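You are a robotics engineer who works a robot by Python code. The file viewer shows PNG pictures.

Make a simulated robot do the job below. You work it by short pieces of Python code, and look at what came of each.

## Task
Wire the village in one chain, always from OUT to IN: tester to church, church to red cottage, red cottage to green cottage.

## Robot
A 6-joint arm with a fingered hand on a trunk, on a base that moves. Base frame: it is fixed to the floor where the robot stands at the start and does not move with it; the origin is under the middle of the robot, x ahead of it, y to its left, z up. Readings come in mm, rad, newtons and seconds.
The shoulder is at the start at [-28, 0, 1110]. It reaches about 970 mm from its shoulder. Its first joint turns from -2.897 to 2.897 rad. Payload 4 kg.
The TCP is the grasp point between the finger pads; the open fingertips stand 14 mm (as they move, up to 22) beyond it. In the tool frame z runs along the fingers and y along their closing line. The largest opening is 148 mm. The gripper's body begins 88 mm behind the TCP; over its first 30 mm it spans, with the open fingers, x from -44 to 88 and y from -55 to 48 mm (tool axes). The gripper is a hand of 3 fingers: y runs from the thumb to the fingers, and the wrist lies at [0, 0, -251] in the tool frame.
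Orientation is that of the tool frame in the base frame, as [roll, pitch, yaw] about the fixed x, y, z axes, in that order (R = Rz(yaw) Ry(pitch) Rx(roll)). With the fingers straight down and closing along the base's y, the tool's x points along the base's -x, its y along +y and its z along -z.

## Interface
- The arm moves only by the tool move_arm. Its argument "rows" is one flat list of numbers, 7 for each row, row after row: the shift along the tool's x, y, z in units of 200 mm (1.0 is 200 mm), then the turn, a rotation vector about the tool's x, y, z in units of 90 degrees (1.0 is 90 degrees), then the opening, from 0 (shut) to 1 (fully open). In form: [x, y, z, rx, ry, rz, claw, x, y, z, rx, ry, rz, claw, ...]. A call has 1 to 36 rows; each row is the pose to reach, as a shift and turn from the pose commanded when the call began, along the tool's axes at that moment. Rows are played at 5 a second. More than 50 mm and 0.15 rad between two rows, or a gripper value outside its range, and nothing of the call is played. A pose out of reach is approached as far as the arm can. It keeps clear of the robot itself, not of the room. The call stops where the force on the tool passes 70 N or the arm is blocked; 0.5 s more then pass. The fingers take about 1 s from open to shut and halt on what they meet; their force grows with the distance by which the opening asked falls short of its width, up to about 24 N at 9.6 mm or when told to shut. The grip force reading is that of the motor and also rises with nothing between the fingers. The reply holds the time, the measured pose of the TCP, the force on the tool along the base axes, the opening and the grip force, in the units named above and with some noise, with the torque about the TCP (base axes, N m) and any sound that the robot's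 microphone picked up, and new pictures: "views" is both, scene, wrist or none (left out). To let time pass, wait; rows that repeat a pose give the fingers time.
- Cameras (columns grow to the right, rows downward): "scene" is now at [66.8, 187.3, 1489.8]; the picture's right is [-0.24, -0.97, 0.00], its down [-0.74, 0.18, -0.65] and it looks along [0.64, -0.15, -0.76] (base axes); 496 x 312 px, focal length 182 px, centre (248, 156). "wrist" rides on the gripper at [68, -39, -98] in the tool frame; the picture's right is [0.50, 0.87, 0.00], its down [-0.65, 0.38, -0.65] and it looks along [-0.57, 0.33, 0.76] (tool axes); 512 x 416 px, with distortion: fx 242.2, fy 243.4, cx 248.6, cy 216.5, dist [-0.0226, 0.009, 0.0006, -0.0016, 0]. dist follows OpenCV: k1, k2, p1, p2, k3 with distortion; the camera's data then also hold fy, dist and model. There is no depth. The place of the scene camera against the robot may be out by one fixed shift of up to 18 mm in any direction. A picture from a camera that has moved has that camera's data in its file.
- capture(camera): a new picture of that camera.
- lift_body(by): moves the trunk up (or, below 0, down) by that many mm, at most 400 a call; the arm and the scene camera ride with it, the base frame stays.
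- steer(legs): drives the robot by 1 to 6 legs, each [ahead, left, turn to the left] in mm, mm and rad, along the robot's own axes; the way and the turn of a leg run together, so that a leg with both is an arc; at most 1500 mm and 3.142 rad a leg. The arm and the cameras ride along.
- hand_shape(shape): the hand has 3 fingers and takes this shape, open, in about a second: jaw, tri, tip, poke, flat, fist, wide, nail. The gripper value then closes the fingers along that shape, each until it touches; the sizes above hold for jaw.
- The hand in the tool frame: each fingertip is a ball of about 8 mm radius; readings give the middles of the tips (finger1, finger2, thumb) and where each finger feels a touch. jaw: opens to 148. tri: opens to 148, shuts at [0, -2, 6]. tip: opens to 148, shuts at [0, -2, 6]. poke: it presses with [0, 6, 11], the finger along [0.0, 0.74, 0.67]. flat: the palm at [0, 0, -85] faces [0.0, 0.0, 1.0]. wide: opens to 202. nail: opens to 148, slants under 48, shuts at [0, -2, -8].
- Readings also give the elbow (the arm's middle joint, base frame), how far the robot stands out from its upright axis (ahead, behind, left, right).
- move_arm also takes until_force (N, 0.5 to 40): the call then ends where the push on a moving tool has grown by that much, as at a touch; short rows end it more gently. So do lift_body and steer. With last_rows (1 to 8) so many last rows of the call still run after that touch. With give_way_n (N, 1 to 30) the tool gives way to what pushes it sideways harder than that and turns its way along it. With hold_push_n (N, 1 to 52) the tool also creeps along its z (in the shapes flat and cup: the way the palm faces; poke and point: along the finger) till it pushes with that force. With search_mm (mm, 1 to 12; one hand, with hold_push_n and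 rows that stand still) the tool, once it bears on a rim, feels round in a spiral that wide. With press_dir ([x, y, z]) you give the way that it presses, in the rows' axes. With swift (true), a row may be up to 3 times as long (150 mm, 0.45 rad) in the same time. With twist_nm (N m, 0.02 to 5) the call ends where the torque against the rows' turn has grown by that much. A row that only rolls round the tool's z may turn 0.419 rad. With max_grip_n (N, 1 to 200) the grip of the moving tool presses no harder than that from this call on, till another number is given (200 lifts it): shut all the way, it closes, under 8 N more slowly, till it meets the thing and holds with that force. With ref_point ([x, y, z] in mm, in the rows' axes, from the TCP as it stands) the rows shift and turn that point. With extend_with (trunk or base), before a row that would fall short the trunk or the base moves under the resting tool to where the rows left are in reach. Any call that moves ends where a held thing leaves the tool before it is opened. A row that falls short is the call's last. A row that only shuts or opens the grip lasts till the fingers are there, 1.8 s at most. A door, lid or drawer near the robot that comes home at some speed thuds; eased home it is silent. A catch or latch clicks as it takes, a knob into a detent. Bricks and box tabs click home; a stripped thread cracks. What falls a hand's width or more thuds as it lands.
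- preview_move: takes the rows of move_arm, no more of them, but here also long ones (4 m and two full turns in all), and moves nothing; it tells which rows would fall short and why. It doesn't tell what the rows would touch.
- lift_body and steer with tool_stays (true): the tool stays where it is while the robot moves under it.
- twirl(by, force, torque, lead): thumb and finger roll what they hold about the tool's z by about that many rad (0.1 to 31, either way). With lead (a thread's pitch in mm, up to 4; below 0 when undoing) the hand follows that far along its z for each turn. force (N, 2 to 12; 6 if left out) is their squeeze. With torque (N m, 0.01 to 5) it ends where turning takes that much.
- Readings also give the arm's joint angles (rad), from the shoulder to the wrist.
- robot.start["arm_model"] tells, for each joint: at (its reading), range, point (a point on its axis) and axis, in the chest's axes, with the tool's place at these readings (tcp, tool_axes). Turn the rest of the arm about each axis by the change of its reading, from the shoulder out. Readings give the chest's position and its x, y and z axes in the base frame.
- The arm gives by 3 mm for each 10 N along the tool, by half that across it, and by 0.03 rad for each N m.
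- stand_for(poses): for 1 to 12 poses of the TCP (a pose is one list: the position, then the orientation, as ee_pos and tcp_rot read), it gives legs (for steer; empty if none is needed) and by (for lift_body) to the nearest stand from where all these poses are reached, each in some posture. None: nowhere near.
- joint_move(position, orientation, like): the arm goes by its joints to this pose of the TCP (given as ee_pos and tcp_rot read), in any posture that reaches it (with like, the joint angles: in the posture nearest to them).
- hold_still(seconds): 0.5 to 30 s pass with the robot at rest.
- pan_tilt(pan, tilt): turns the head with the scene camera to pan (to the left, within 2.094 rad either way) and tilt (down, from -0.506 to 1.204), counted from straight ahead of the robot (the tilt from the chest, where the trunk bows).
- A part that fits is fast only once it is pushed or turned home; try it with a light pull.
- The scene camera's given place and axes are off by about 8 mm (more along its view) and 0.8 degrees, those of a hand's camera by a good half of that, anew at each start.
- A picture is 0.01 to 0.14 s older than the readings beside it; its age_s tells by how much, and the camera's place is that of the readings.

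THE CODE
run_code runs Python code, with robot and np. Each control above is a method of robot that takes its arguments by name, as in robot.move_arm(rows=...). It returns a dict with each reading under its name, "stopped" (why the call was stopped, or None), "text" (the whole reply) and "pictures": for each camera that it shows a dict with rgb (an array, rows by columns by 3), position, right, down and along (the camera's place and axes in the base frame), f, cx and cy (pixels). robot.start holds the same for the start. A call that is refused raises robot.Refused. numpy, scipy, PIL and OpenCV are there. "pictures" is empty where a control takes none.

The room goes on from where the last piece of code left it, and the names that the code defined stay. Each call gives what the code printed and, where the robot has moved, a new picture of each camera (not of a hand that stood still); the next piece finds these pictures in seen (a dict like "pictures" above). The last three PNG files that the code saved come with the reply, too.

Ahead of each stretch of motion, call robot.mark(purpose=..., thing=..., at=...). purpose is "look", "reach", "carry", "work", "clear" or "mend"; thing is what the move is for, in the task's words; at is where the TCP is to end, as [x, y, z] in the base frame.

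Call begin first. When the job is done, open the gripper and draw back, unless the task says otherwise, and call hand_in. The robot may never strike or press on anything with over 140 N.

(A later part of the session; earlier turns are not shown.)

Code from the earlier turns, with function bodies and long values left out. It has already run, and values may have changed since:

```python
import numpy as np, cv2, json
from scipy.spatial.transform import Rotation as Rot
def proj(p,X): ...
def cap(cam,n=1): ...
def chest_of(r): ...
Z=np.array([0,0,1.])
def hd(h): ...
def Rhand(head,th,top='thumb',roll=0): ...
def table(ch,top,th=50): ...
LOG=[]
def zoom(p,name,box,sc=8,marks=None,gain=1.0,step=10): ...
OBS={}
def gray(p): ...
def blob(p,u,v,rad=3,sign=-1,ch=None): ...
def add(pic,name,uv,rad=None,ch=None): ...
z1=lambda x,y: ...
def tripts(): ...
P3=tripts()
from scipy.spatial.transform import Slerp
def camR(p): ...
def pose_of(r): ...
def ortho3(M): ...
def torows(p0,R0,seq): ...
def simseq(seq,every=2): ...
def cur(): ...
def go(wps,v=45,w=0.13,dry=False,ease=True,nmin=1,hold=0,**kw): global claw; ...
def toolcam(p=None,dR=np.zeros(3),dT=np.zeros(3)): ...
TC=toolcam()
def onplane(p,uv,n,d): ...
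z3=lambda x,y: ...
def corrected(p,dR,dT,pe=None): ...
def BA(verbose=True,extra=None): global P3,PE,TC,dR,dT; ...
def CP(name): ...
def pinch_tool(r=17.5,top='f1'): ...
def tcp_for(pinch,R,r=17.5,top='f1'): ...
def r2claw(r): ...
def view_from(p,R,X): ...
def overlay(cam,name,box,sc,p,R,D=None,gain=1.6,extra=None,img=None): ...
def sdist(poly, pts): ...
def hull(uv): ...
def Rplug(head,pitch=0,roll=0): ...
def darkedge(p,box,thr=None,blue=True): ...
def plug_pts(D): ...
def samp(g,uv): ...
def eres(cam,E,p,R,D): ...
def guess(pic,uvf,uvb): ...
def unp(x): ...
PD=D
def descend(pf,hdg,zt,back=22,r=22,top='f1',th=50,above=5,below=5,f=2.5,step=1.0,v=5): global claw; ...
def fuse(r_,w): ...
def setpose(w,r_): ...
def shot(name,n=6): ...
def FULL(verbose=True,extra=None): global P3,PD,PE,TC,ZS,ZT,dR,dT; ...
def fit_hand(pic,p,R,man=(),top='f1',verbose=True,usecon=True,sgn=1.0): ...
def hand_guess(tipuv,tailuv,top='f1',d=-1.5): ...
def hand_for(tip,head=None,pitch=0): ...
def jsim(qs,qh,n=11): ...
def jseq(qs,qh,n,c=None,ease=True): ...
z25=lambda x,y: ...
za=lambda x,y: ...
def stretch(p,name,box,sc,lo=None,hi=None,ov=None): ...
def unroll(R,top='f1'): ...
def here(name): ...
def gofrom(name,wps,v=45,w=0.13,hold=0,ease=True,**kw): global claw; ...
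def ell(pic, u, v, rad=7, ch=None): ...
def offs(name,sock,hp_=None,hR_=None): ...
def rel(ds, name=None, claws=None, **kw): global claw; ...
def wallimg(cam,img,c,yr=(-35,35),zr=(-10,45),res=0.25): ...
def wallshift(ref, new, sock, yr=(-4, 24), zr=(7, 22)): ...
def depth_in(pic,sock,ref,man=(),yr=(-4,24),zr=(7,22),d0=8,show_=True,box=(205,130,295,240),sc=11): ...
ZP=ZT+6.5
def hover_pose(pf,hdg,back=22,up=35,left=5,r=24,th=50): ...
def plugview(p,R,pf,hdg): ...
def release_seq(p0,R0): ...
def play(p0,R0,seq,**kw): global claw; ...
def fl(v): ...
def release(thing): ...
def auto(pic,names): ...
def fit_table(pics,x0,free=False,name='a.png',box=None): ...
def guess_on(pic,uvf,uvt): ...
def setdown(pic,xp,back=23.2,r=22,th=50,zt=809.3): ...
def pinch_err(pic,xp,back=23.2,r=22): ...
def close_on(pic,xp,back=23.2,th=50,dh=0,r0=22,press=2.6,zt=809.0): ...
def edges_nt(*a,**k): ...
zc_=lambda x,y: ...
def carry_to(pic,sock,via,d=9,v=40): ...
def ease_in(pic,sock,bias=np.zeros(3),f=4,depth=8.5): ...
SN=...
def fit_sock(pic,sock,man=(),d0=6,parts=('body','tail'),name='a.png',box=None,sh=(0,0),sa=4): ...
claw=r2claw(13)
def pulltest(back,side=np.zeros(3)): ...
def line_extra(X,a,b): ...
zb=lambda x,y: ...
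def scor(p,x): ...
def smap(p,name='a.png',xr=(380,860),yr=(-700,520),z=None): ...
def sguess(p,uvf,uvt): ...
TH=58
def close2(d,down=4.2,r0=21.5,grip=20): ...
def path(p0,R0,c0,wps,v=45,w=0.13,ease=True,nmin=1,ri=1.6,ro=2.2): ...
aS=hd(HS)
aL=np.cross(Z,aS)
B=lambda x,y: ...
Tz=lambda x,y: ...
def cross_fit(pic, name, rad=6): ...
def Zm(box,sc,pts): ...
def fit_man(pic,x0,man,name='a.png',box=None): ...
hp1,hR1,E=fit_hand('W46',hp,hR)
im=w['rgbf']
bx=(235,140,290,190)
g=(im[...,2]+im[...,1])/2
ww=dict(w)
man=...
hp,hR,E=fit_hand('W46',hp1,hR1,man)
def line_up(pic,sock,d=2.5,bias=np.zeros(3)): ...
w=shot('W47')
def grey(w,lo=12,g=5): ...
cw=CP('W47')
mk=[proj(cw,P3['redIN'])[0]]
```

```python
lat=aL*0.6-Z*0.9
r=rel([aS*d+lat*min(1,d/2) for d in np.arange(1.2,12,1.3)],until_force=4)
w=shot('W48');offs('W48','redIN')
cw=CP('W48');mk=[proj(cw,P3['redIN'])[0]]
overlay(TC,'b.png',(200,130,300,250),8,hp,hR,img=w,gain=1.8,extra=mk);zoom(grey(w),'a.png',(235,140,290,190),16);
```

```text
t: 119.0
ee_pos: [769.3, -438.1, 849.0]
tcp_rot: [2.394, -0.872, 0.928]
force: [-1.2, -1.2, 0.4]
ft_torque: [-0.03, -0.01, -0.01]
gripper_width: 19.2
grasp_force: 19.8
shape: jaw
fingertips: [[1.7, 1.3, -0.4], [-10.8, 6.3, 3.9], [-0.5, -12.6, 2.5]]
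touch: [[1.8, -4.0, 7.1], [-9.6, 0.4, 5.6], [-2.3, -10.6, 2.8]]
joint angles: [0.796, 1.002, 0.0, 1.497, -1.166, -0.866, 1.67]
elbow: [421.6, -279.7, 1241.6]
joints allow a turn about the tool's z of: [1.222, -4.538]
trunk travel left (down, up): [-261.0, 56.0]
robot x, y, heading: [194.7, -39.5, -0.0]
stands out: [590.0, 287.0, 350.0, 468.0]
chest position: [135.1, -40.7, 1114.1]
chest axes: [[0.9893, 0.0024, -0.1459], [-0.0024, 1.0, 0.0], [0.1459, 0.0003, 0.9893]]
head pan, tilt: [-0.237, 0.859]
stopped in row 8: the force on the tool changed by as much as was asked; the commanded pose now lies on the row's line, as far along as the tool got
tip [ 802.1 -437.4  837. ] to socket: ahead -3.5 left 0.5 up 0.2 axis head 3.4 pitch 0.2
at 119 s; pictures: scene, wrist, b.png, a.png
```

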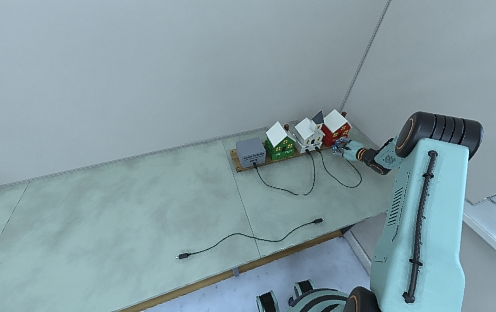

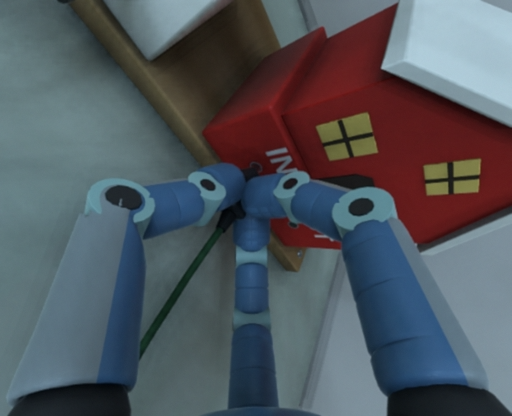

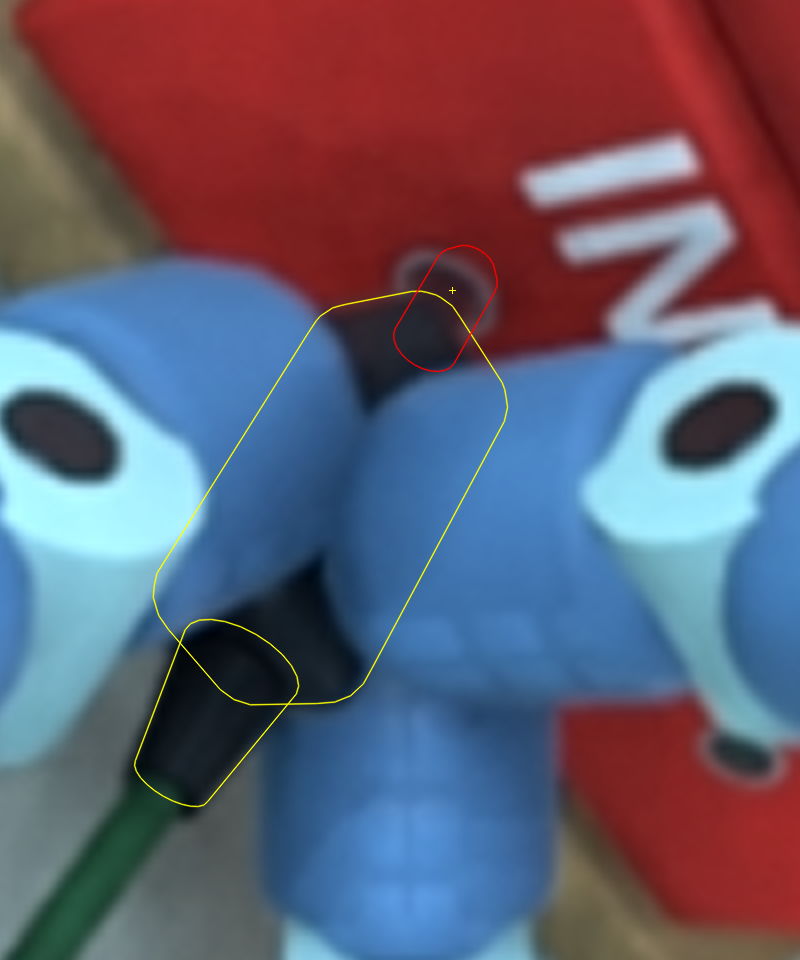

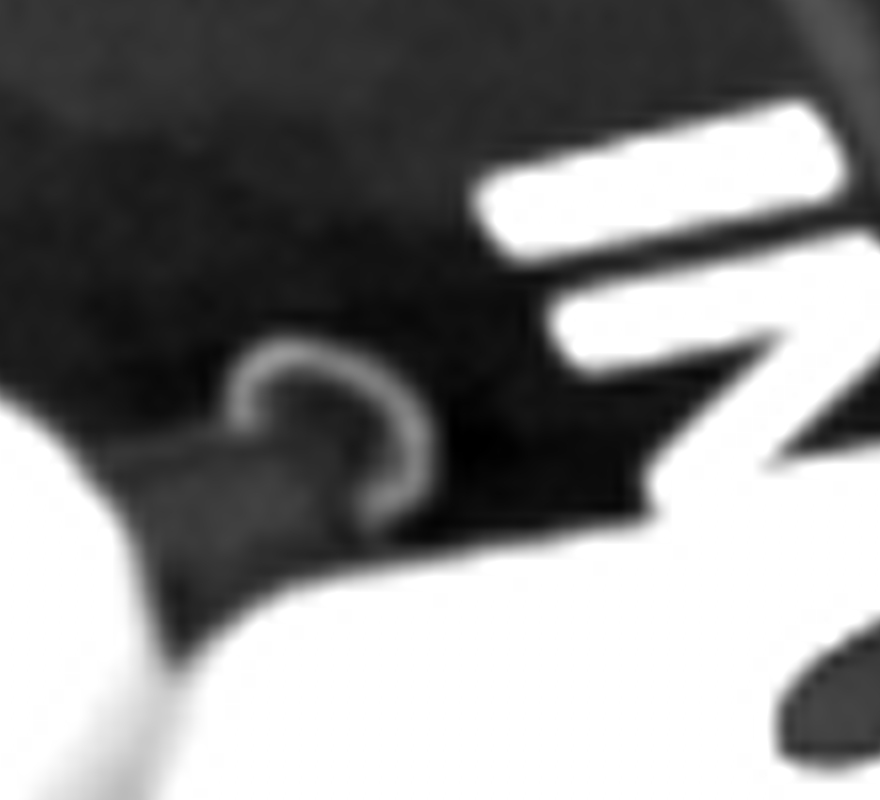

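```python
r=rel([aS*d-Z*0.8*min(1,d/4) for d in [2,4,6,8,10,12,13.5,15,16,16]],until_force=20)
w=shot('W49');zoom(w,'a.png',(170,130,330,270),6,gain=1.6)
```

```text
t: 121.5
ee_pos: [778.5, -438.9, 850.4]
tcp_rot: [2.401, -0.869, 0.924]
force: [-15.5, -2.3, 2.1]
ft_torque: [-0.01, 0.05, 0.0]
gripper_width: 20.4
grasp_force: 19.9
shape: jaw
fingertips: [[1.7, 1.6, -2.3], [-11.5, 4.9, 2.6], [-0.5, -12.6, 2.5]]
touch: [[0.7, -4.6, 6.0], [-9.6, 1.0, 4.2], [-1.7, -9.9, 2.8]]
joint angles: [0.784, 1.011, 0.0, 1.466, -1.173, -0.845, 1.695]
elbow: [427.3, -278.5, 1240.2]
joints allow a turn about the tool's z of: [1.222, -4.712]
trunk travel left (down, up): [-261.0, 56.0]
robot x, y, heading: [194.6, -39.5, -0.0]
stands out: [599.0, 288.0, 350.0, 468.0]
chest position: [134.0, -40.3, 1114.0]
chest axes: [[0.9895, 0.0023, -0.1445], [-0.0023, 1.0, 0.0001], [0.1445, 0.0002, 0.9895]]
head pan, tilt: [-0.237, 0.859]
heard: snap
at 122 s; pictures: scene, wrist, a.png
```

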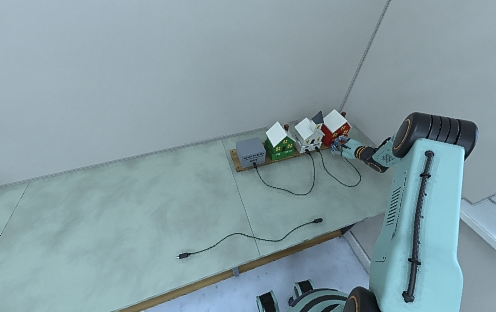

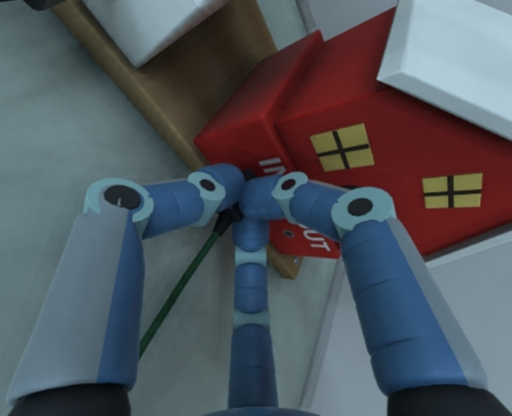

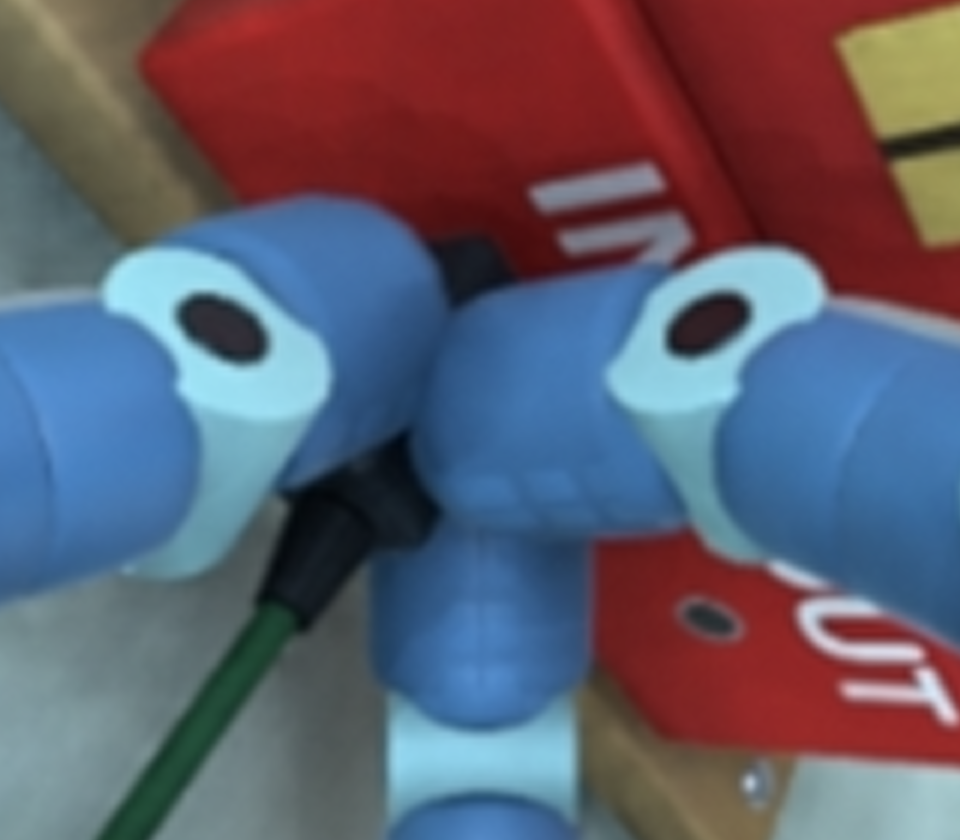

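```python
p0,_=cur()
robot.mark(purpose='work',thing='light pull on the plug in the red cottage IN',at=fl(p0-aS*2.5))
r=pulltest(10.5)
w=shot('W50');zoom(w,'a.png',(170,130,330,270),6,gain=1.6)
```

```text
t: 123.2
ee_pos: [777.2, -437.8, 850.0]
tcp_rot: [2.392, -0.871, 0.929]
force: [1.0, -2.2, 1.2]
mean force: [1.44, -2.13, 1.39]
ft_torque: [0.01, -0.07, -0.05]
gripper_width: 19.1
grasp_force: 19.7
shape: jaw
fingertips: [[1.6, 0.8, -1.1], [-9.8, 6.3, 3.4], [-0.5, -12.6, 2.5]]
touch: [[-0.3, -2.0, 7.4], [-8.6, 2.3, 5.1], [-2.4, -8.5, 3.5]]
joint angles: [0.787, 1.009, 0.0, 1.478, -1.162, -0.859, 1.677]
elbow: [426.0, -277.8, 1240.1]
joints allow a turn about the tool's z of: [1.222, -4.538]
trunk travel left (down, up): [-261.0, 56.0]
robot x, y, heading: [194.7, -39.5, -0.0]
stands out: [598.0, 287.0, 350.0, 467.0]
chest position: [136.0, -40.3, 1114.3]
chest axes: [[0.9893, 0.0024, -0.146], [-0.0024, 1.0, 0.0001], [0.146, 0.0002, 0.9893]]
head pan, tilt: [-0.237, 0.859]
at 123 s; pictures: scene, wrist, a.png
```

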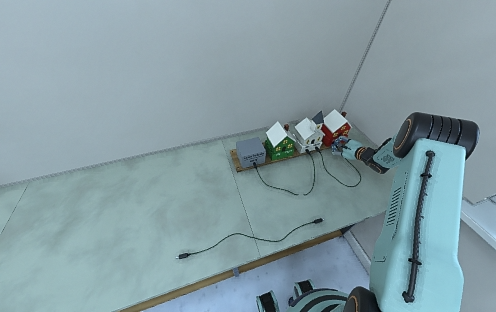

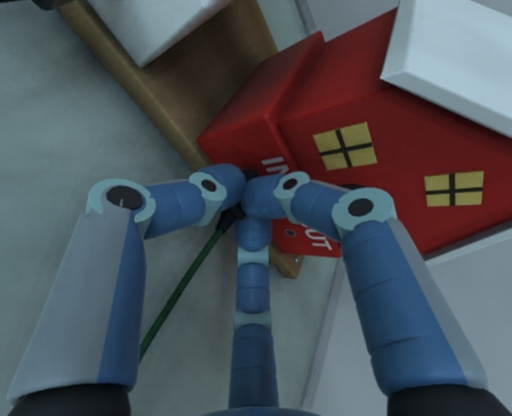

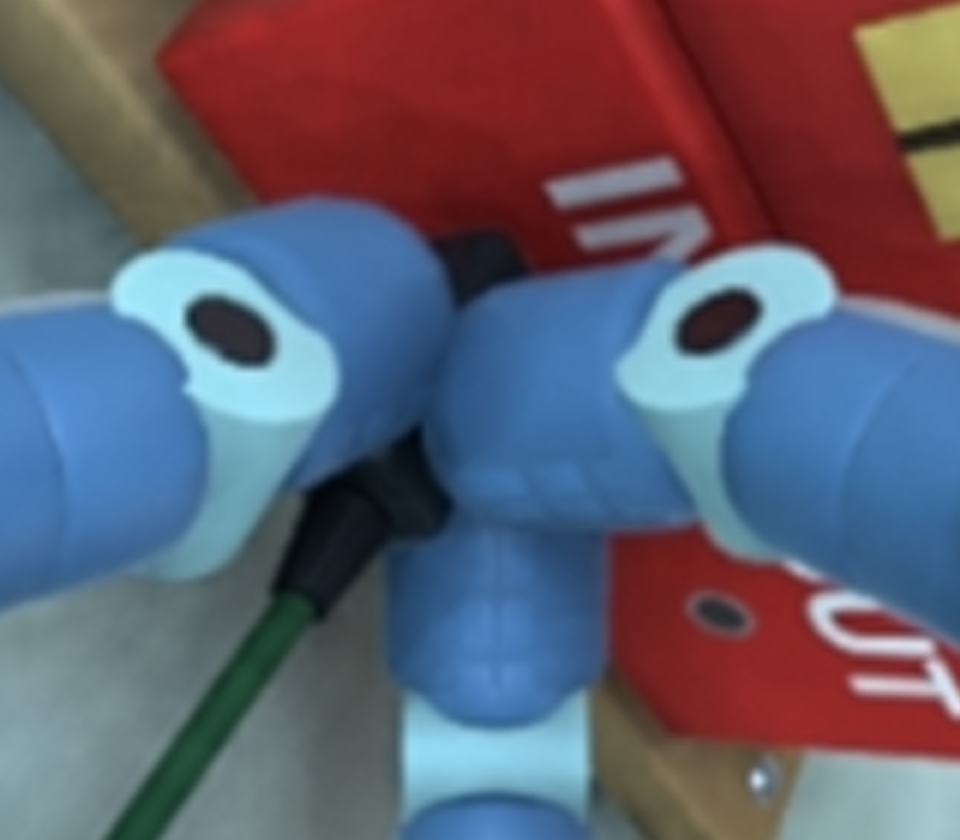

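```python
r=rel([-aS*t for t in (1.3,2.5,2.5,2.5)])
w=shot('W51');zoom(w,'a.png',(170,130,330,270),6,gain=1.6)
```

```text
t: 124.5
ee_pos: [776.7, -437.5, 850.0]
tcp_rot: [2.389, -0.874, 0.929]
force: [5.3, -2.0, -0.1]
mean force: [5.93, -2.13, 0.21]
ft_torque: [-0.01, -0.1, -0.04]
gripper_width: 19.0
grasp_force: 19.7
shape: jaw
fingertips: [[1.9, 1.6, -0.4], [-9.9, 7.1, 2.5], [-0.5, -12.6, 2.5]]
touch: [[-1.2, -1.0, 6.6], [-8.4, 2.0, 6.2], [-2.2, -9.5, 3.5]]
joint angles: [0.787, 1.007, 0.0, 1.484, -1.159, -0.86, 1.674]
elbow: [424.4, -277.3, 1243.1]
joints allow a turn about the tool's z of: [1.222, -4.538]
trunk travel left (down, up): [-261.0, 56.0]
robot x, y, heading: [194.7, -39.5, -0.0]
stands out: [597.0, 287.0, 350.0, 467.0]
chest position: [136.5, -40.4, 1114.3]
chest axes: [[0.9892, 0.0024, -0.1465], [-0.0024, 1.0, 0.0002], [0.1465, 0.0002, 0.9892]]
head pan, tilt: [-0.237, 0.859]
at 125 s; pictures: scene, wrist, a.png
```

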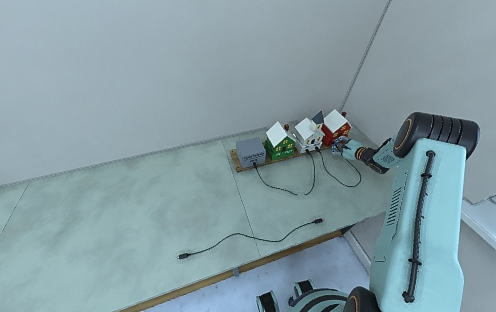

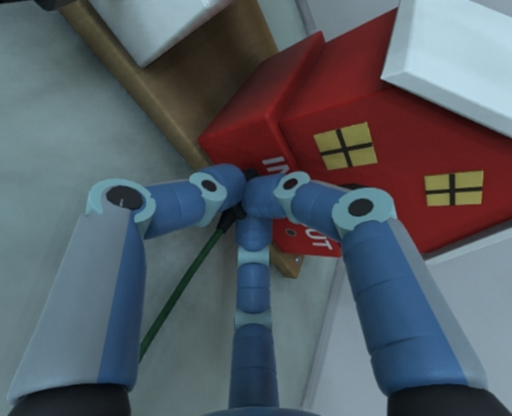

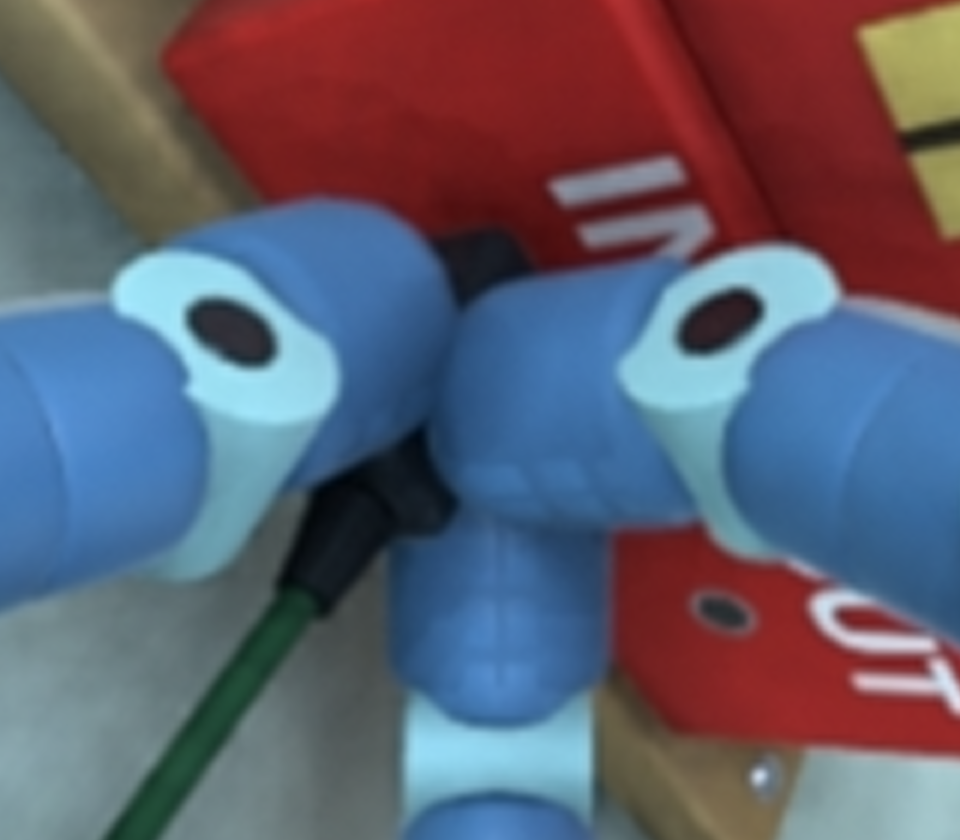

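```python
r=release('plug in the red cottage IN')
w=shot('W52');s=cap('scene',6);smap(s,'a.png',xr=(360,860),yr=(-650,420))
p0,R0=cur()
pH,RH=hover_pose((453.8,-190.4),-90.7,22,32,10,th=TH);print(pH)
sl=Slerp([0,1],Rot.from_matrix([R0,RH]))
wps=[(np.array([680,-385,905.]),sl(.18).as_matrix(),claw),(np.array([520,-205,900.]),sl(.75).as_matrix(),claw),(pH,RH,r2claw(24))]
go(wps,v=45,dry=True);
```

```text
t: 126.5
ee_pos: [752.8, -439.5, 871.3]
tcp_rot: [2.389, -0.874, 0.929]
force: [0.3, -0.6, -0.4]
ft_torque: [0.0, -0.01, -0.03]
gripper_width: 32.0
grasp_force: 0.1
shape: jaw
fingertips: [[19.0, 10.6, 5.1], [-20.4, 11.0, 5.7], [-0.7, -22.5, 5.5]]
joint angles: [0.82, 0.941, 0.0, 1.567, -1.178, -0.885, 1.663]
elbow: [412.2, -279.0, 1263.7]
joints allow a turn about the tool's z of: [1.222, -4.538]
trunk travel left (down, up): [-261.0, 56.0]
robot x, y, heading: [194.6, -39.5, -0.0]
stands out: [585.0, 287.0, 350.0, 468.0]
chest position: [136.0, -40.2, 1114.2]
chest axes: [[0.9893, 0.0023, -0.1461], [-0.0024, 1.0, 0.0], [0.1461, 0.0003, 0.9893]]
head pan, tilt: [-0.237, 0.859]
[ 464.333 -146.796  854.646]
0 [ 742. -432.  878.] [ 0.82  0.89  0.    1.67 -1.1  -0.88  1.6 ] 0.0 wrist [ 520. -433.  995.]
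2 [ 678. -383.  905.] [ 0.75  0.67  0.    2.1  -0.63 -0.9   1.33] 0.0 wrist [ 465. -329. 1025.]
4 [ 626. -330.  905.] [ 0.58  0.58  0.    2.39 -0.1  -1.02  1.16] 0.0 wrist [ 436. -222. 1028.]
6 [ 580. -276.  903.] [ 0.3   0.54  0.    2.55  0.45 -1.11  1.16] 0.0 wrist [ 426. -122. 1029.]
7 [ 558. -249.  902.] [ 0.14  0.54  0.    2.57  0.74 -1.1   1.16] 2.2 wrist [ 427.  -78. 1030.]
8 [ 538. -225.  901.] [-0.01  0.53  0.    2.57  1.02 -1.09  1.16] 1.2 wrist [ 431.  -38. 1030.]
10 [ 498. -182.  890.] [-0.22  0.57  0.    2.5   1.51 -1.06  1.14] 0.0 wrist [ 446.   26. 1021.]
12 [ 468. -151.  859.] [-0.31  0.68  0.    2.39  1.82 -1.04  1.13] 0.0 wrist [464.  62. 992.]
13 [ 464. -147.  855.] [-0.32  0.69  0.    2.37  1.86 -1.04  1.13] 0.0 wrist [467.  66. 988.]
14 every row is in reach
fingertips at the last pose, as now bent (base frame): [[465.0, -162.0, 871.0], [446.0, -145.0, 842.0], [485.0, -145.0, 843.0]]
at 126 s; pictures: scene, wrist, a.png
```

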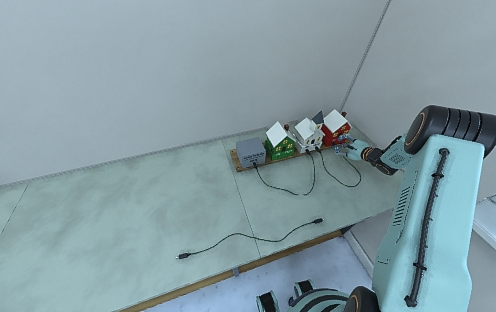

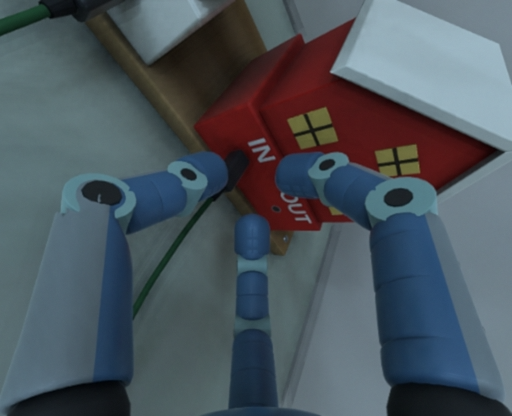

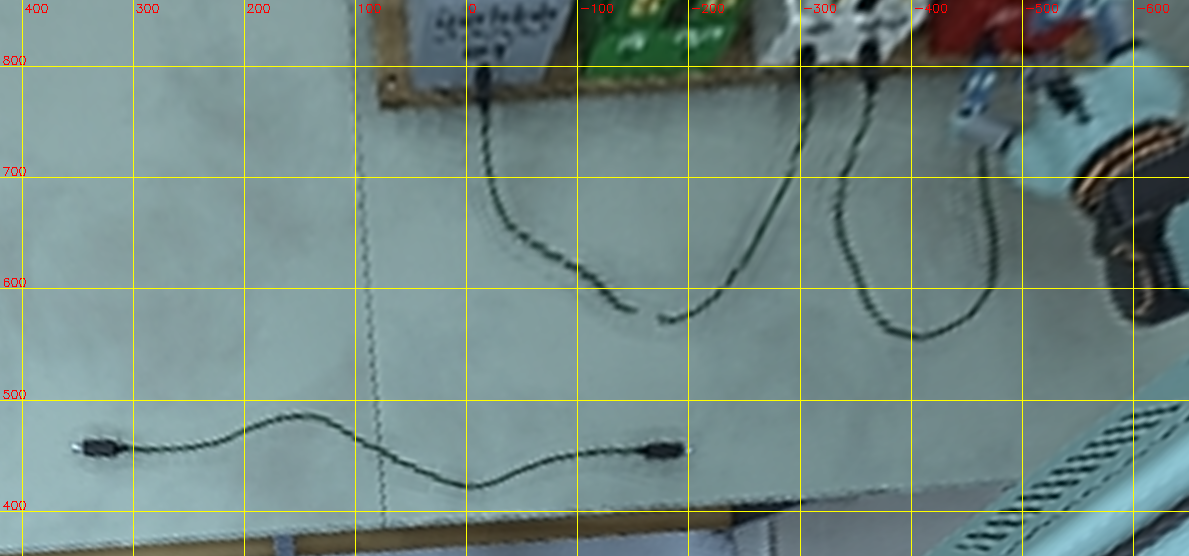

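```python
wps=[(np.array([700,-375,905.]),sl(.18).as_matrix(),claw),(np.array([625,-250,905.]),sl(.52).as_matrix(),claw),(np.array([520,-170,890.]),sl(.86).as_matrix(),claw),(pH,RH,r2claw(24))]
seq=go(wps,v=45,dry=True)
# check the later poses too
for xy,h in [((500,-90),115),((480,-130),100),((520,-60),125),((470,-160),90)]:
    R_=Rhand(h,TH,'f1');t_=tcp_for(np.array([xy[0],xy[1],805])-hd(h)*22.5,R_,17.5)
    print(xy,h,robot.stand_for(poses=[fl(t_)+[float(v) for v in Rot.from_matrix(R_).as_euler('xyz')]])['text'])
```

```text
0 [ 745. -430.  878.] [ 0.81  0.89  0.    1.66 -1.1  -0.88  1.6 ] 0.0 wrist [ 523. -431.  996.]
2 [ 699. -373.  905.] [ 0.7   0.68  0.    2.07 -0.58 -0.87  1.32] 0.0 wrist [ 485. -318. 1025.]
4 [ 663. -309.  905.] [ 0.48  0.58  0.    2.33  0.01 -0.96  1.14] 0.0 wrist [ 472. -201. 1028.]
6 [ 627. -252.  905.] [ 0.19  0.54  0.    2.43  0.6  -1.01  1.08] 0.0 wrist [ 473.  -98. 1031.]
8 [ 580. -209.  902.] [-0.06  0.54  0.    2.44  1.12 -1.04  1.05] 0.0 wrist [ 473.  -21. 1030.]
10 [ 526. -173.  891.] [-0.23  0.57  0.    2.41  1.56 -1.05  1.04] 0.0 wrist [ 473.   34. 1022.]
12 [ 472. -150.  861.] [-0.31  0.67  0.    2.38  1.83 -1.04  1.12] 0.0 wrist [468.  63. 993.]
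13 [ 464. -147.  855.] [-0.32  0.69  0.    2.37  1.86 -1.04  1.13] 0.0 wrist [467.  66. 988.]
14 every row is in reach
fingertips at the last pose, as now bent (base frame): [[465.0, -162.0, 871.0], [446.0, -145.0, 842.0], [485.0, -145.0, 843.0]]
(500, -90) 115 legs: []
by: 0.0
(480, -130) 100 legs: []
by: 0.0
(520, -60) 125 legs: []
by: 0.0
(470, -160) 90 legs: []
by: 0.0
at 126 s; pictures: scene, wrist
```

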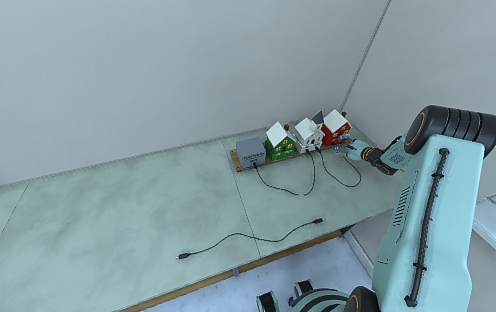

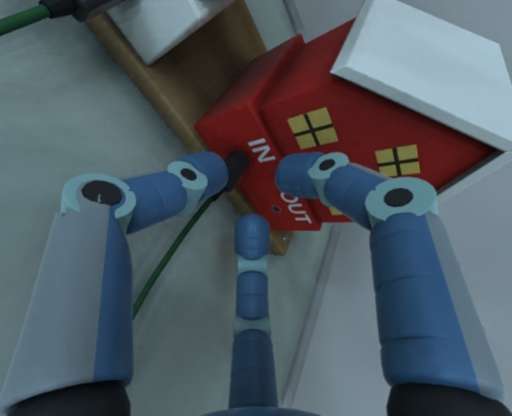

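```python
robot.mark(purpose='reach',thing='right plug of the last cable',at=fl(pH))
go(wps,v=45)
w=shot('W53');xp=fit_table(['W53'],[453.8,-190.4,-90.7])
```

```text
t: 129.8
ee_pos: [465.5, -146.5, 855.5]
tcp_rot: [2.459, -0.825, -0.75]
force: [-0.4, 0.6, 0.9]
ft_torque: [-0.02, 0.03, 0.0]
gripper_width: 32.4
grasp_force: 0.0
shape: jaw
fingertips: [[20.6, 12.3, 5.0], [-21.3, 12.1, 5.6], [-0.1, -23.8, 6.2]]
joint angles: [-0.319, 0.689, 0.0, 2.365, 1.866, -1.042, 1.121]
elbow: [456.3, 44.9, 1330.2]
joints allow a turn about the tool's z of: [1.745, -4.014]
trunk travel left (down, up): [-261.0, 56.0]
robot x, y, heading: [194.6, -39.5, -0.0]
stands out: [369.0, 287.0, 350.0, 260.0]
chest position: [135.9, -40.1, 1114.2]
chest axes: [[0.9893, 0.0023, -0.146], [-0.0024, 1.0, 0.0], [0.146, 0.0004, 0.9893]]
head pan, tilt: [-0.237, 0.859]
plug [ 453.4 -190.7  -90.7    0.     0.     0. ] cost 7.1 [69]
at 130 s; pictures: scene, wrist, a.png
```

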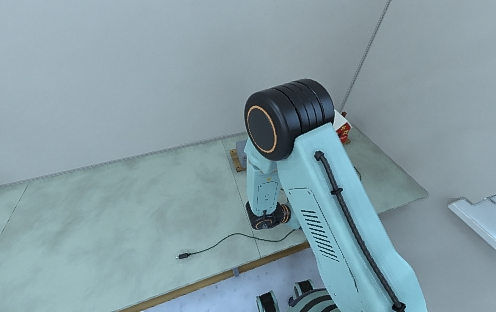

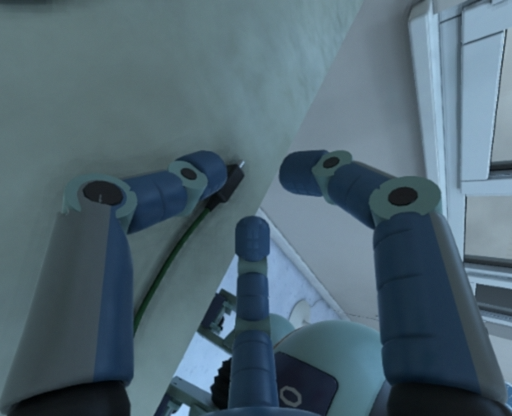

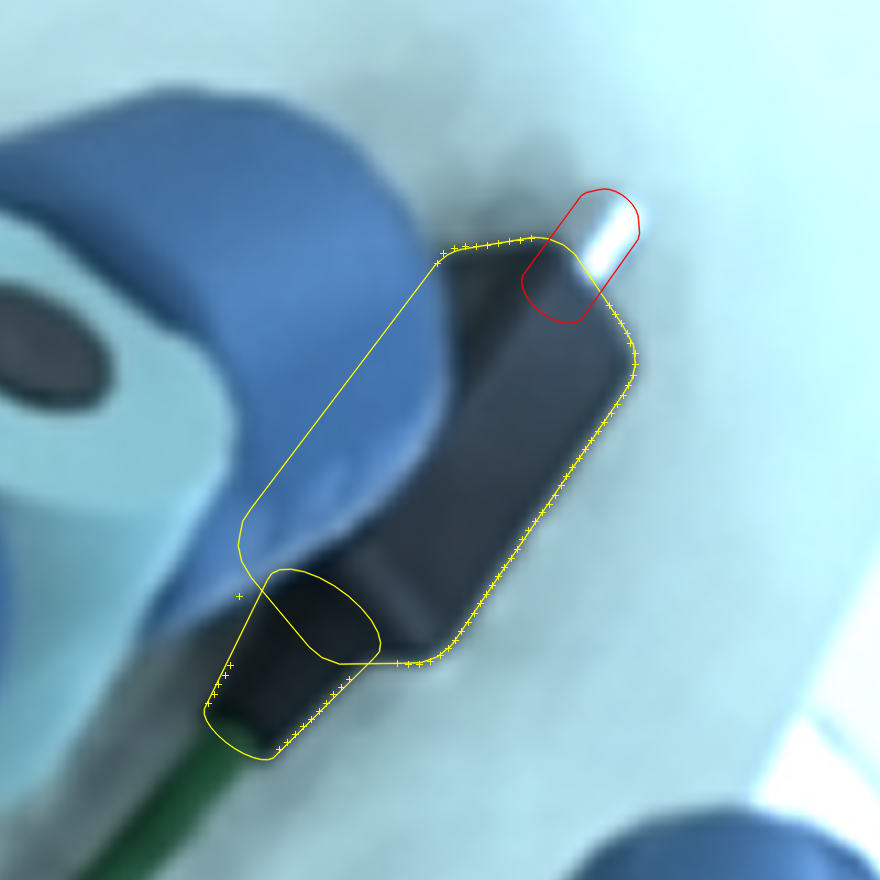

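```python
R_=Rhand(xp[2],TH,'f1');t_=tcp_for(np.array([xp[0],xp[1],808.2])-hd(xp[2])*22.5,R_,21.5)
robot.mark(purpose='reach',thing='right plug of the last cable',at=fl(t_-Z*4.5))
setdown('W53',xp,back=22.5,r=21.5,th=TH,zt=808.2)
w=shot('W54');xp2=fit_table(['W54'],xp);d=pinch_err('W54',xp2,22.5,21.5)
```

```text
t: 131.1
ee_pos: [453.4, -169.8, 819.2]
tcp_rot: [2.459, -0.825, -0.752]
force: [-0.5, 0.4, 1.9]
ft_torque: [0.01, -0.02, 0.0]
gripper_width: 27.8
grasp_force: 0.1
shape: jaw
fingertips: [[19.1, 10.8, 6.4], [-18.2, 10.5, 6.3], [0.0, -19.0, 4.6]]
touch: [-, -, [-5.4, -21.8, 14.8]]
joint angles: [-0.262, 0.799, 0.0, 2.37, 1.74, -1.014, 1.25]
elbow: [481.1, 36.6, 1299.3]
joints allow a turn about the tool's z of: [1.745, -4.189]
trunk travel left (down, up): [-261.0, 56.0]
robot x, y, heading: [194.7, -39.5, -0.0]
stands out: [362.0, 287.0, 350.0, 260.0]
chest position: [135.9, -40.1, 1114.3]
chest axes: [[0.9893, 0.0023, -0.1459], [-0.0024, 1.0, -0.0001], [0.1459, 0.0004, 0.9893]]
head pan, tilt: [-0.237, 0.859]
plug [ 453.5 -190.9  -91.    -0.    -0.    -0. ] cost 6.5 [71]
pinch [ 453.7 -168.5  807.7] err ahead -0.1 left 0.2 up 1.3
at 131 s; pictures: scene, wrist, a.png
```

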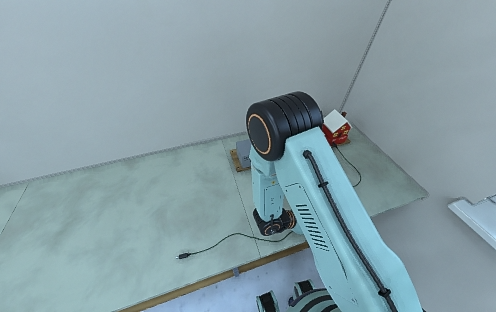

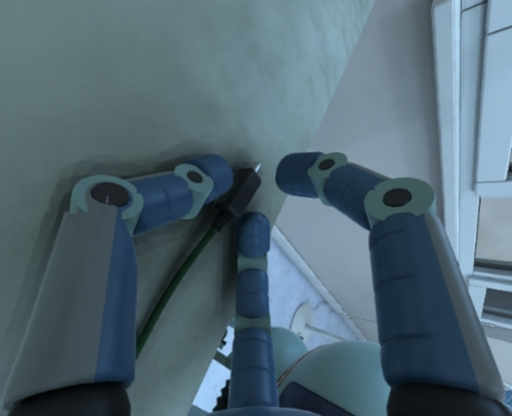

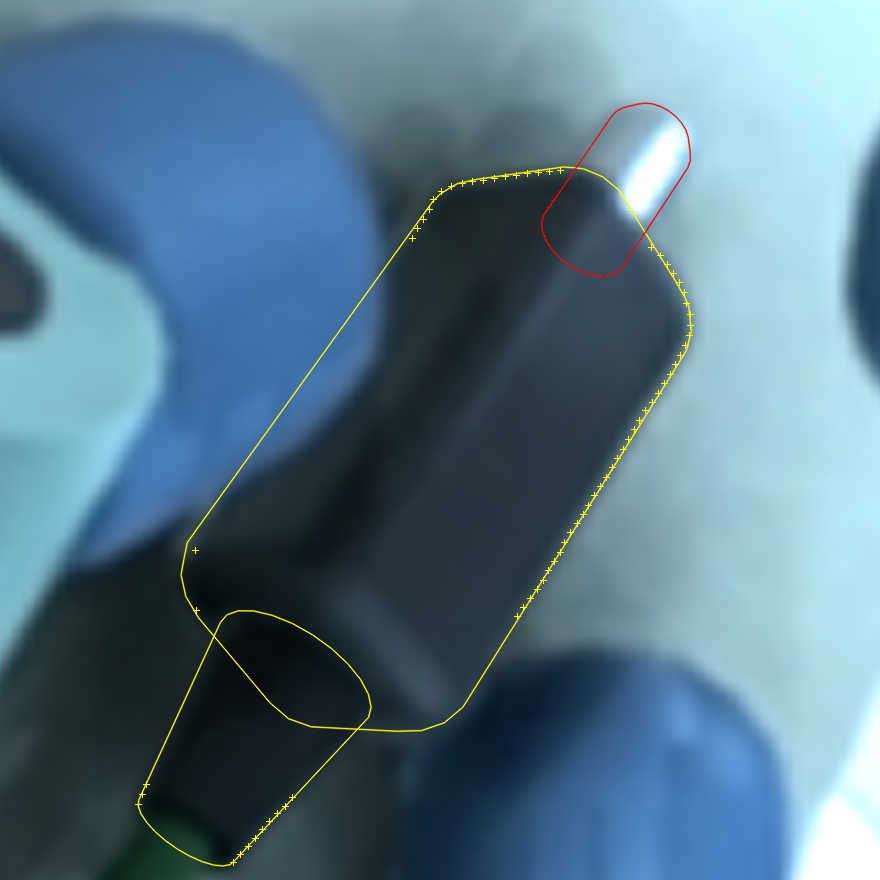

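```python
close2(d,down=3.4)
w=shot('W55');p,R=here('W55')
hp=R.T@(np.array([xp2[0],xp2[1],ZP])-p);hR=R.T@Rplug(xp2[2])
hp,hR,E=fit_hand('W55',hp,hR)
overlay(TC,'a.png',(200,150,290,250),9,hp,hR,img=w,extra=[uv for _,uv in E],gain=2);
```

```text
t: 133.2
ee_pos: [454.0, -167.3, 818.7]
tcp_rot: [2.464, -0.825, -0.752]
force: [0.0, 0.7, 1.6]
mean force: [0.01, 0.01, 0.44]
ft_torque: [-0.03, -0.04, -0.02]
gripper_width: 17.3
grasp_force: 13.5
shape: jaw
fingertips: [[3.3, 2.2, -0.2], [-9.5, 7.1, 3.9], [0.8, -14.1, 3.8]]
touch: [[-2.0, 4.1, 8.0], [-8.6, 2.1, 3.3], [-1.6, -9.0, 3.3]]
joint angles: [-0.262, 0.808, 0.0, 2.367, 1.738, -1.014, 1.255]
elbow: [482.0, 38.7, 1298.7]
joints allow a turn about the tool's z of: [1.745, -4.189]
trunk travel left (down, up): [-261.0, 56.0]
robot x, y, heading: [194.7, -39.5, -0.0]
stands out: [363.0, 287.0, 350.0, 260.0]
chest position: [135.9, -40.1, 1114.2]
chest axes: [[0.9893, 0.0023, -0.1459], [-0.0024, 1.0, 0.0], [0.1459, 0.0004, 0.9893]]
head pan, tilt: [-0.237, 0.859]
front [ 4.9 -0.4 20.5] tip [ 8.8  1.7 28.2] lean 60.3 skew -0.9 roll -2.0 pinch in plug [-19.2  -1.7  -0.2] sd [1.  0.7 2.1] [0.9 1.1 1.9] cost 13.4 43
at 133 s; pictures: scene, wrist, a.png
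```

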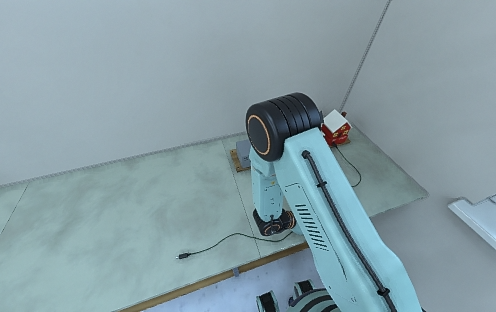

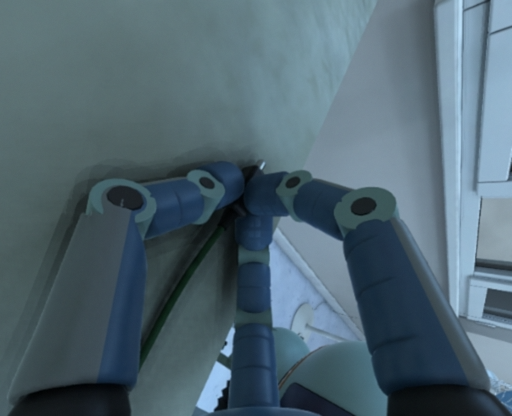

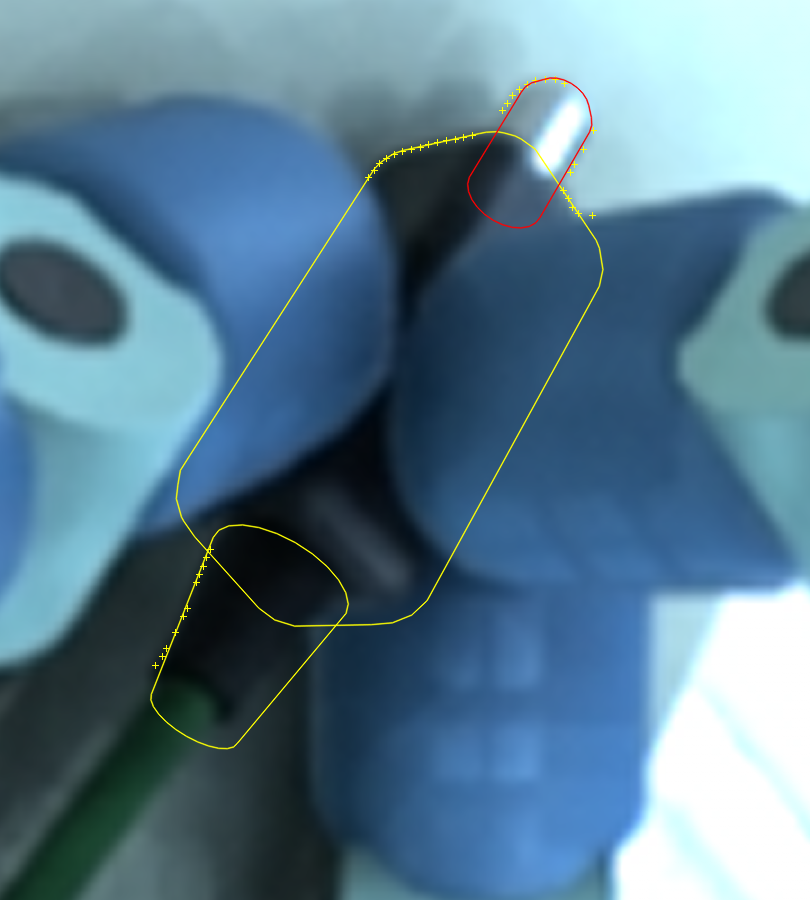

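```python
hp0=R.T@(np.array([xp2[0],xp2[1],ZP])-p);hR0=R.T@Rplug(xp2[2])
tips=np.array(w['rd']['fingertips']);print('table guess front',hp0.round(1),'pinch in plug',(((tips[1]+tips[2])/2-hp0)@hR0).round(1))
bx=(205,195,255,245)
ww=dict(w);ww['rgbf']=np.clip(w['rgbf']*6,0,255)
overlay(TC,'a.png',bx,18,hp0,hR0,img=ww,gain=1);overlay(TC,'b.png',(200,150,290,250),9,hp0,hR0,img=w,gain=2);
```

```text
table guess front [ 1.2  0.6 25.7] pinch in plug [-22.2   0.7   5.7]
at 133 s; pictures: a.png, b.png
```

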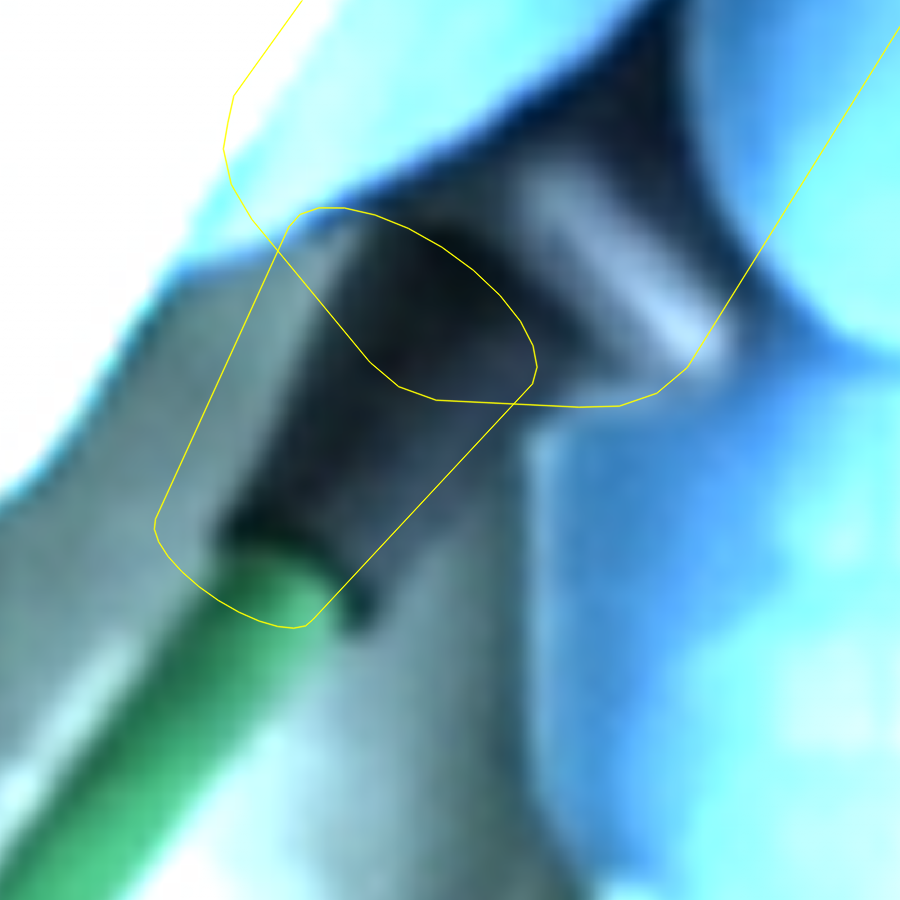

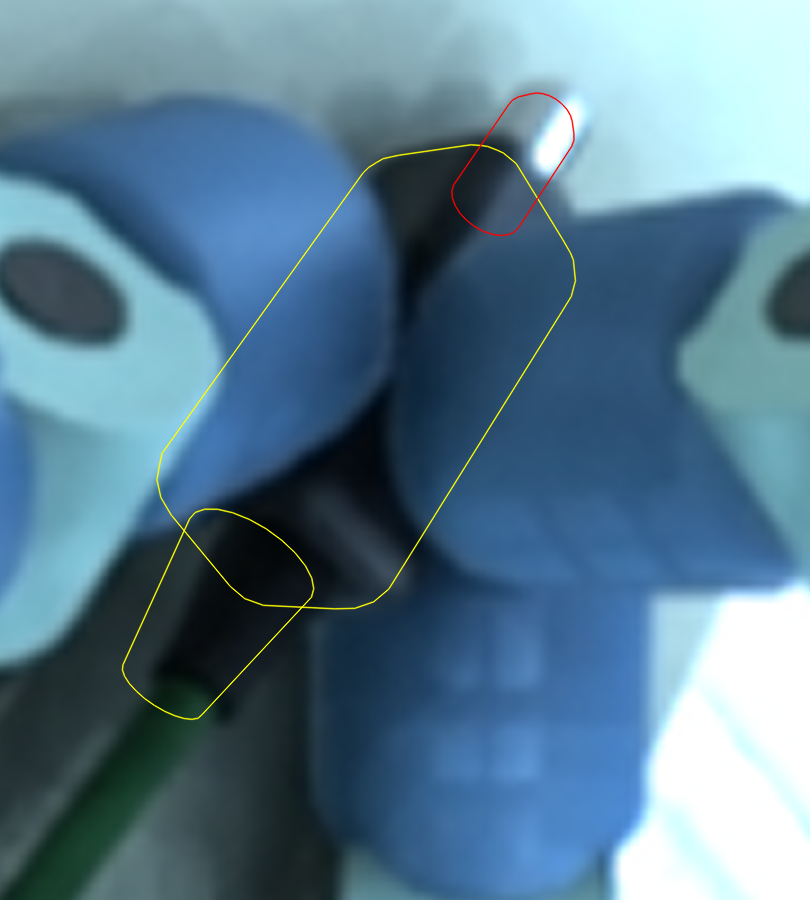

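```python
man=[('tail',u) for u in Zm(bx,18,[(350,250),(318,325),(285,395),(250,465),(218,525),(216,560),(362,638),(385,612),(430,555),(480,495)])]
hp,hR,E=fit_hand('W55',hp0,hR0,man*2)
overlay(TC,'a.png',(200,150,290,250),9,hp,hR,img=w,extra=[uv for _,uv in E],gain=2.5);
hR=unroll(hR)
p0,R0=here('W55');pT,RT=hand_for(P3['redOUT']-aS*10);print(pT)
sl=Slerp([0,1],Rot.from_matrix([R0,RT]))
via=[(p0+np.array([1,-2,14.]),R0,claw),(np.array([475,-215,862.]),sl(.08).as_matrix(),claw),(np.array([560,-370,885.]),sl(.35).as_matrix(),claw),(np.array([660,-475,875.]),sl(.8).as_matrix(),claw)]
wps=via+[(hand_for(P3['redOUT']-aS*26+Z*5)[0],RT,claw),(pT,RT,claw)]
seq=go(wps,v=32,dry=True)
# trailing chain
C=np.array([(454,-151),(454,-100),(440,-50),(422,-5),(436,40),(455,80),(472,115),(487,145),(475,195),(460,240),(456,305),(458,346)],float)
def resamp(C,n):
    u=np.r_[0,np.cumsum(np.linalg.norm(np.diff(C,axis=0),axis=1))];t=np.linspace(0,u[-1],n);return np.stack([np.interp(t,u,C[:,i]) for i in range(2)],1),u[-1]/(n-1)
def trail(C,seq):
    C,l=resamp(C,27);out=[]
    tails=np.array([(q+R@(hp-hR[:,0]*40))[:2] for q,R,_ in seq]);T,_=resamp(np.vstack([C[0],tails]),300)
    for t in T:
        C[0]=t
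        for i in range(1,len(C)): v=C[i]-C[i-1];C[i]=C[i-1]+v/np.linalg.norm(v)*l
        out.append(C.copy())
    return np.array(out)
o=trail(C,seq);print(o[-1][::2].round(0).tolist(),'min x',o[...,0].min())
```

```text
front [-1.3  1.5 31.6] tip [ 3.8  3.  38.7] lean 53.9 skew -7.8 roll -16.0 pinch in plug [-24.9   2.6  13.4] sd [0.3 0.2 0.6] [1.5 1.1 2.3] cost 32.9 56
[ 757.817 -488.309  856.259]
0 [ 454. -169.  828.] [-0.26  0.78  0.    2.38  1.75 -1.02  1.24] 0.0 wrist [457.  44. 961.]
2 [ 472. -209.  860.] [-0.14  0.66  0.    2.46  1.54 -1.03  1.19] 0.0 wrist [453.   3. 994.]
4 [ 496. -258.  872.] [ 0.04  0.62  0.    2.49  1.25 -1.03  1.16] 0.0 wrist [ 451.  -52. 1007.]
6 [ 523. -311.  881.] [ 0.24  0.59  0.    2.47  0.94 -1.    1.11] 0.0 wrist [ 452. -112. 1017.]
8 [ 552. -359.  885.] [ 0.42  0.58  0.    2.4   0.66 -0.94  1.07] 0.0 wrist [ 457. -172. 1022.]
10 [ 583. -402.  884.] [ 0.6   0.61  0.    2.32  0.27 -0.86  1.09] 0.0 wrist [ 452. -240. 1024.]
12 [ 615. -443.  881.] [ 0.75  0.66  0.    2.16 -0.18 -0.77  1.2 ] 0.0 wrist [ 451. -317. 1023.]
14 [ 652. -472.  876.] [ 0.84  0.74  0.    1.95 -0.64 -0.7   1.4 ] 0.0 wrist [ 465. -387. 1021.]
16 [ 703. -486.  869.] [ 0.86  0.85  0.    1.69 -1.05 -0.68  1.66] 0.0 wrist [ 504. -443. 1016.]
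18 [ 752. -489.  858.] [ 0.83  0.96  0.    1.46 -1.31 -0.69  1.88] 0.0 wrist [ 549. -474. 1006.]
19 [ 758. -488.  856.] [ 0.83  0.97  0.    1.44 -1.31 -0.68  1.89] 0.0 wrist [ 556. -473. 1004.]
20 every row is in reach
fingertips at the last pose, as now bent (base frame): [[760.0, -490.0, 856.0], [758.0, -500.0, 847.0], [758.0, -477.0, 845.0]]
[[743.0, -495.0], [703.0, -491.0], [665.0, -479.0], [630.0, -459.0], [601.0, -432.0], [575.0, -401.0], [553.0, -368.0], [533.0, -333.0], [514.0, -298.0], [498.0, -261.0], [483.0, -224.0], [471.0, -186.0], [461.0, -147.0], [453.0, -108.0]] min x 424.47405757265506
at 133 s; pictures: scene, wrist, a.png
```

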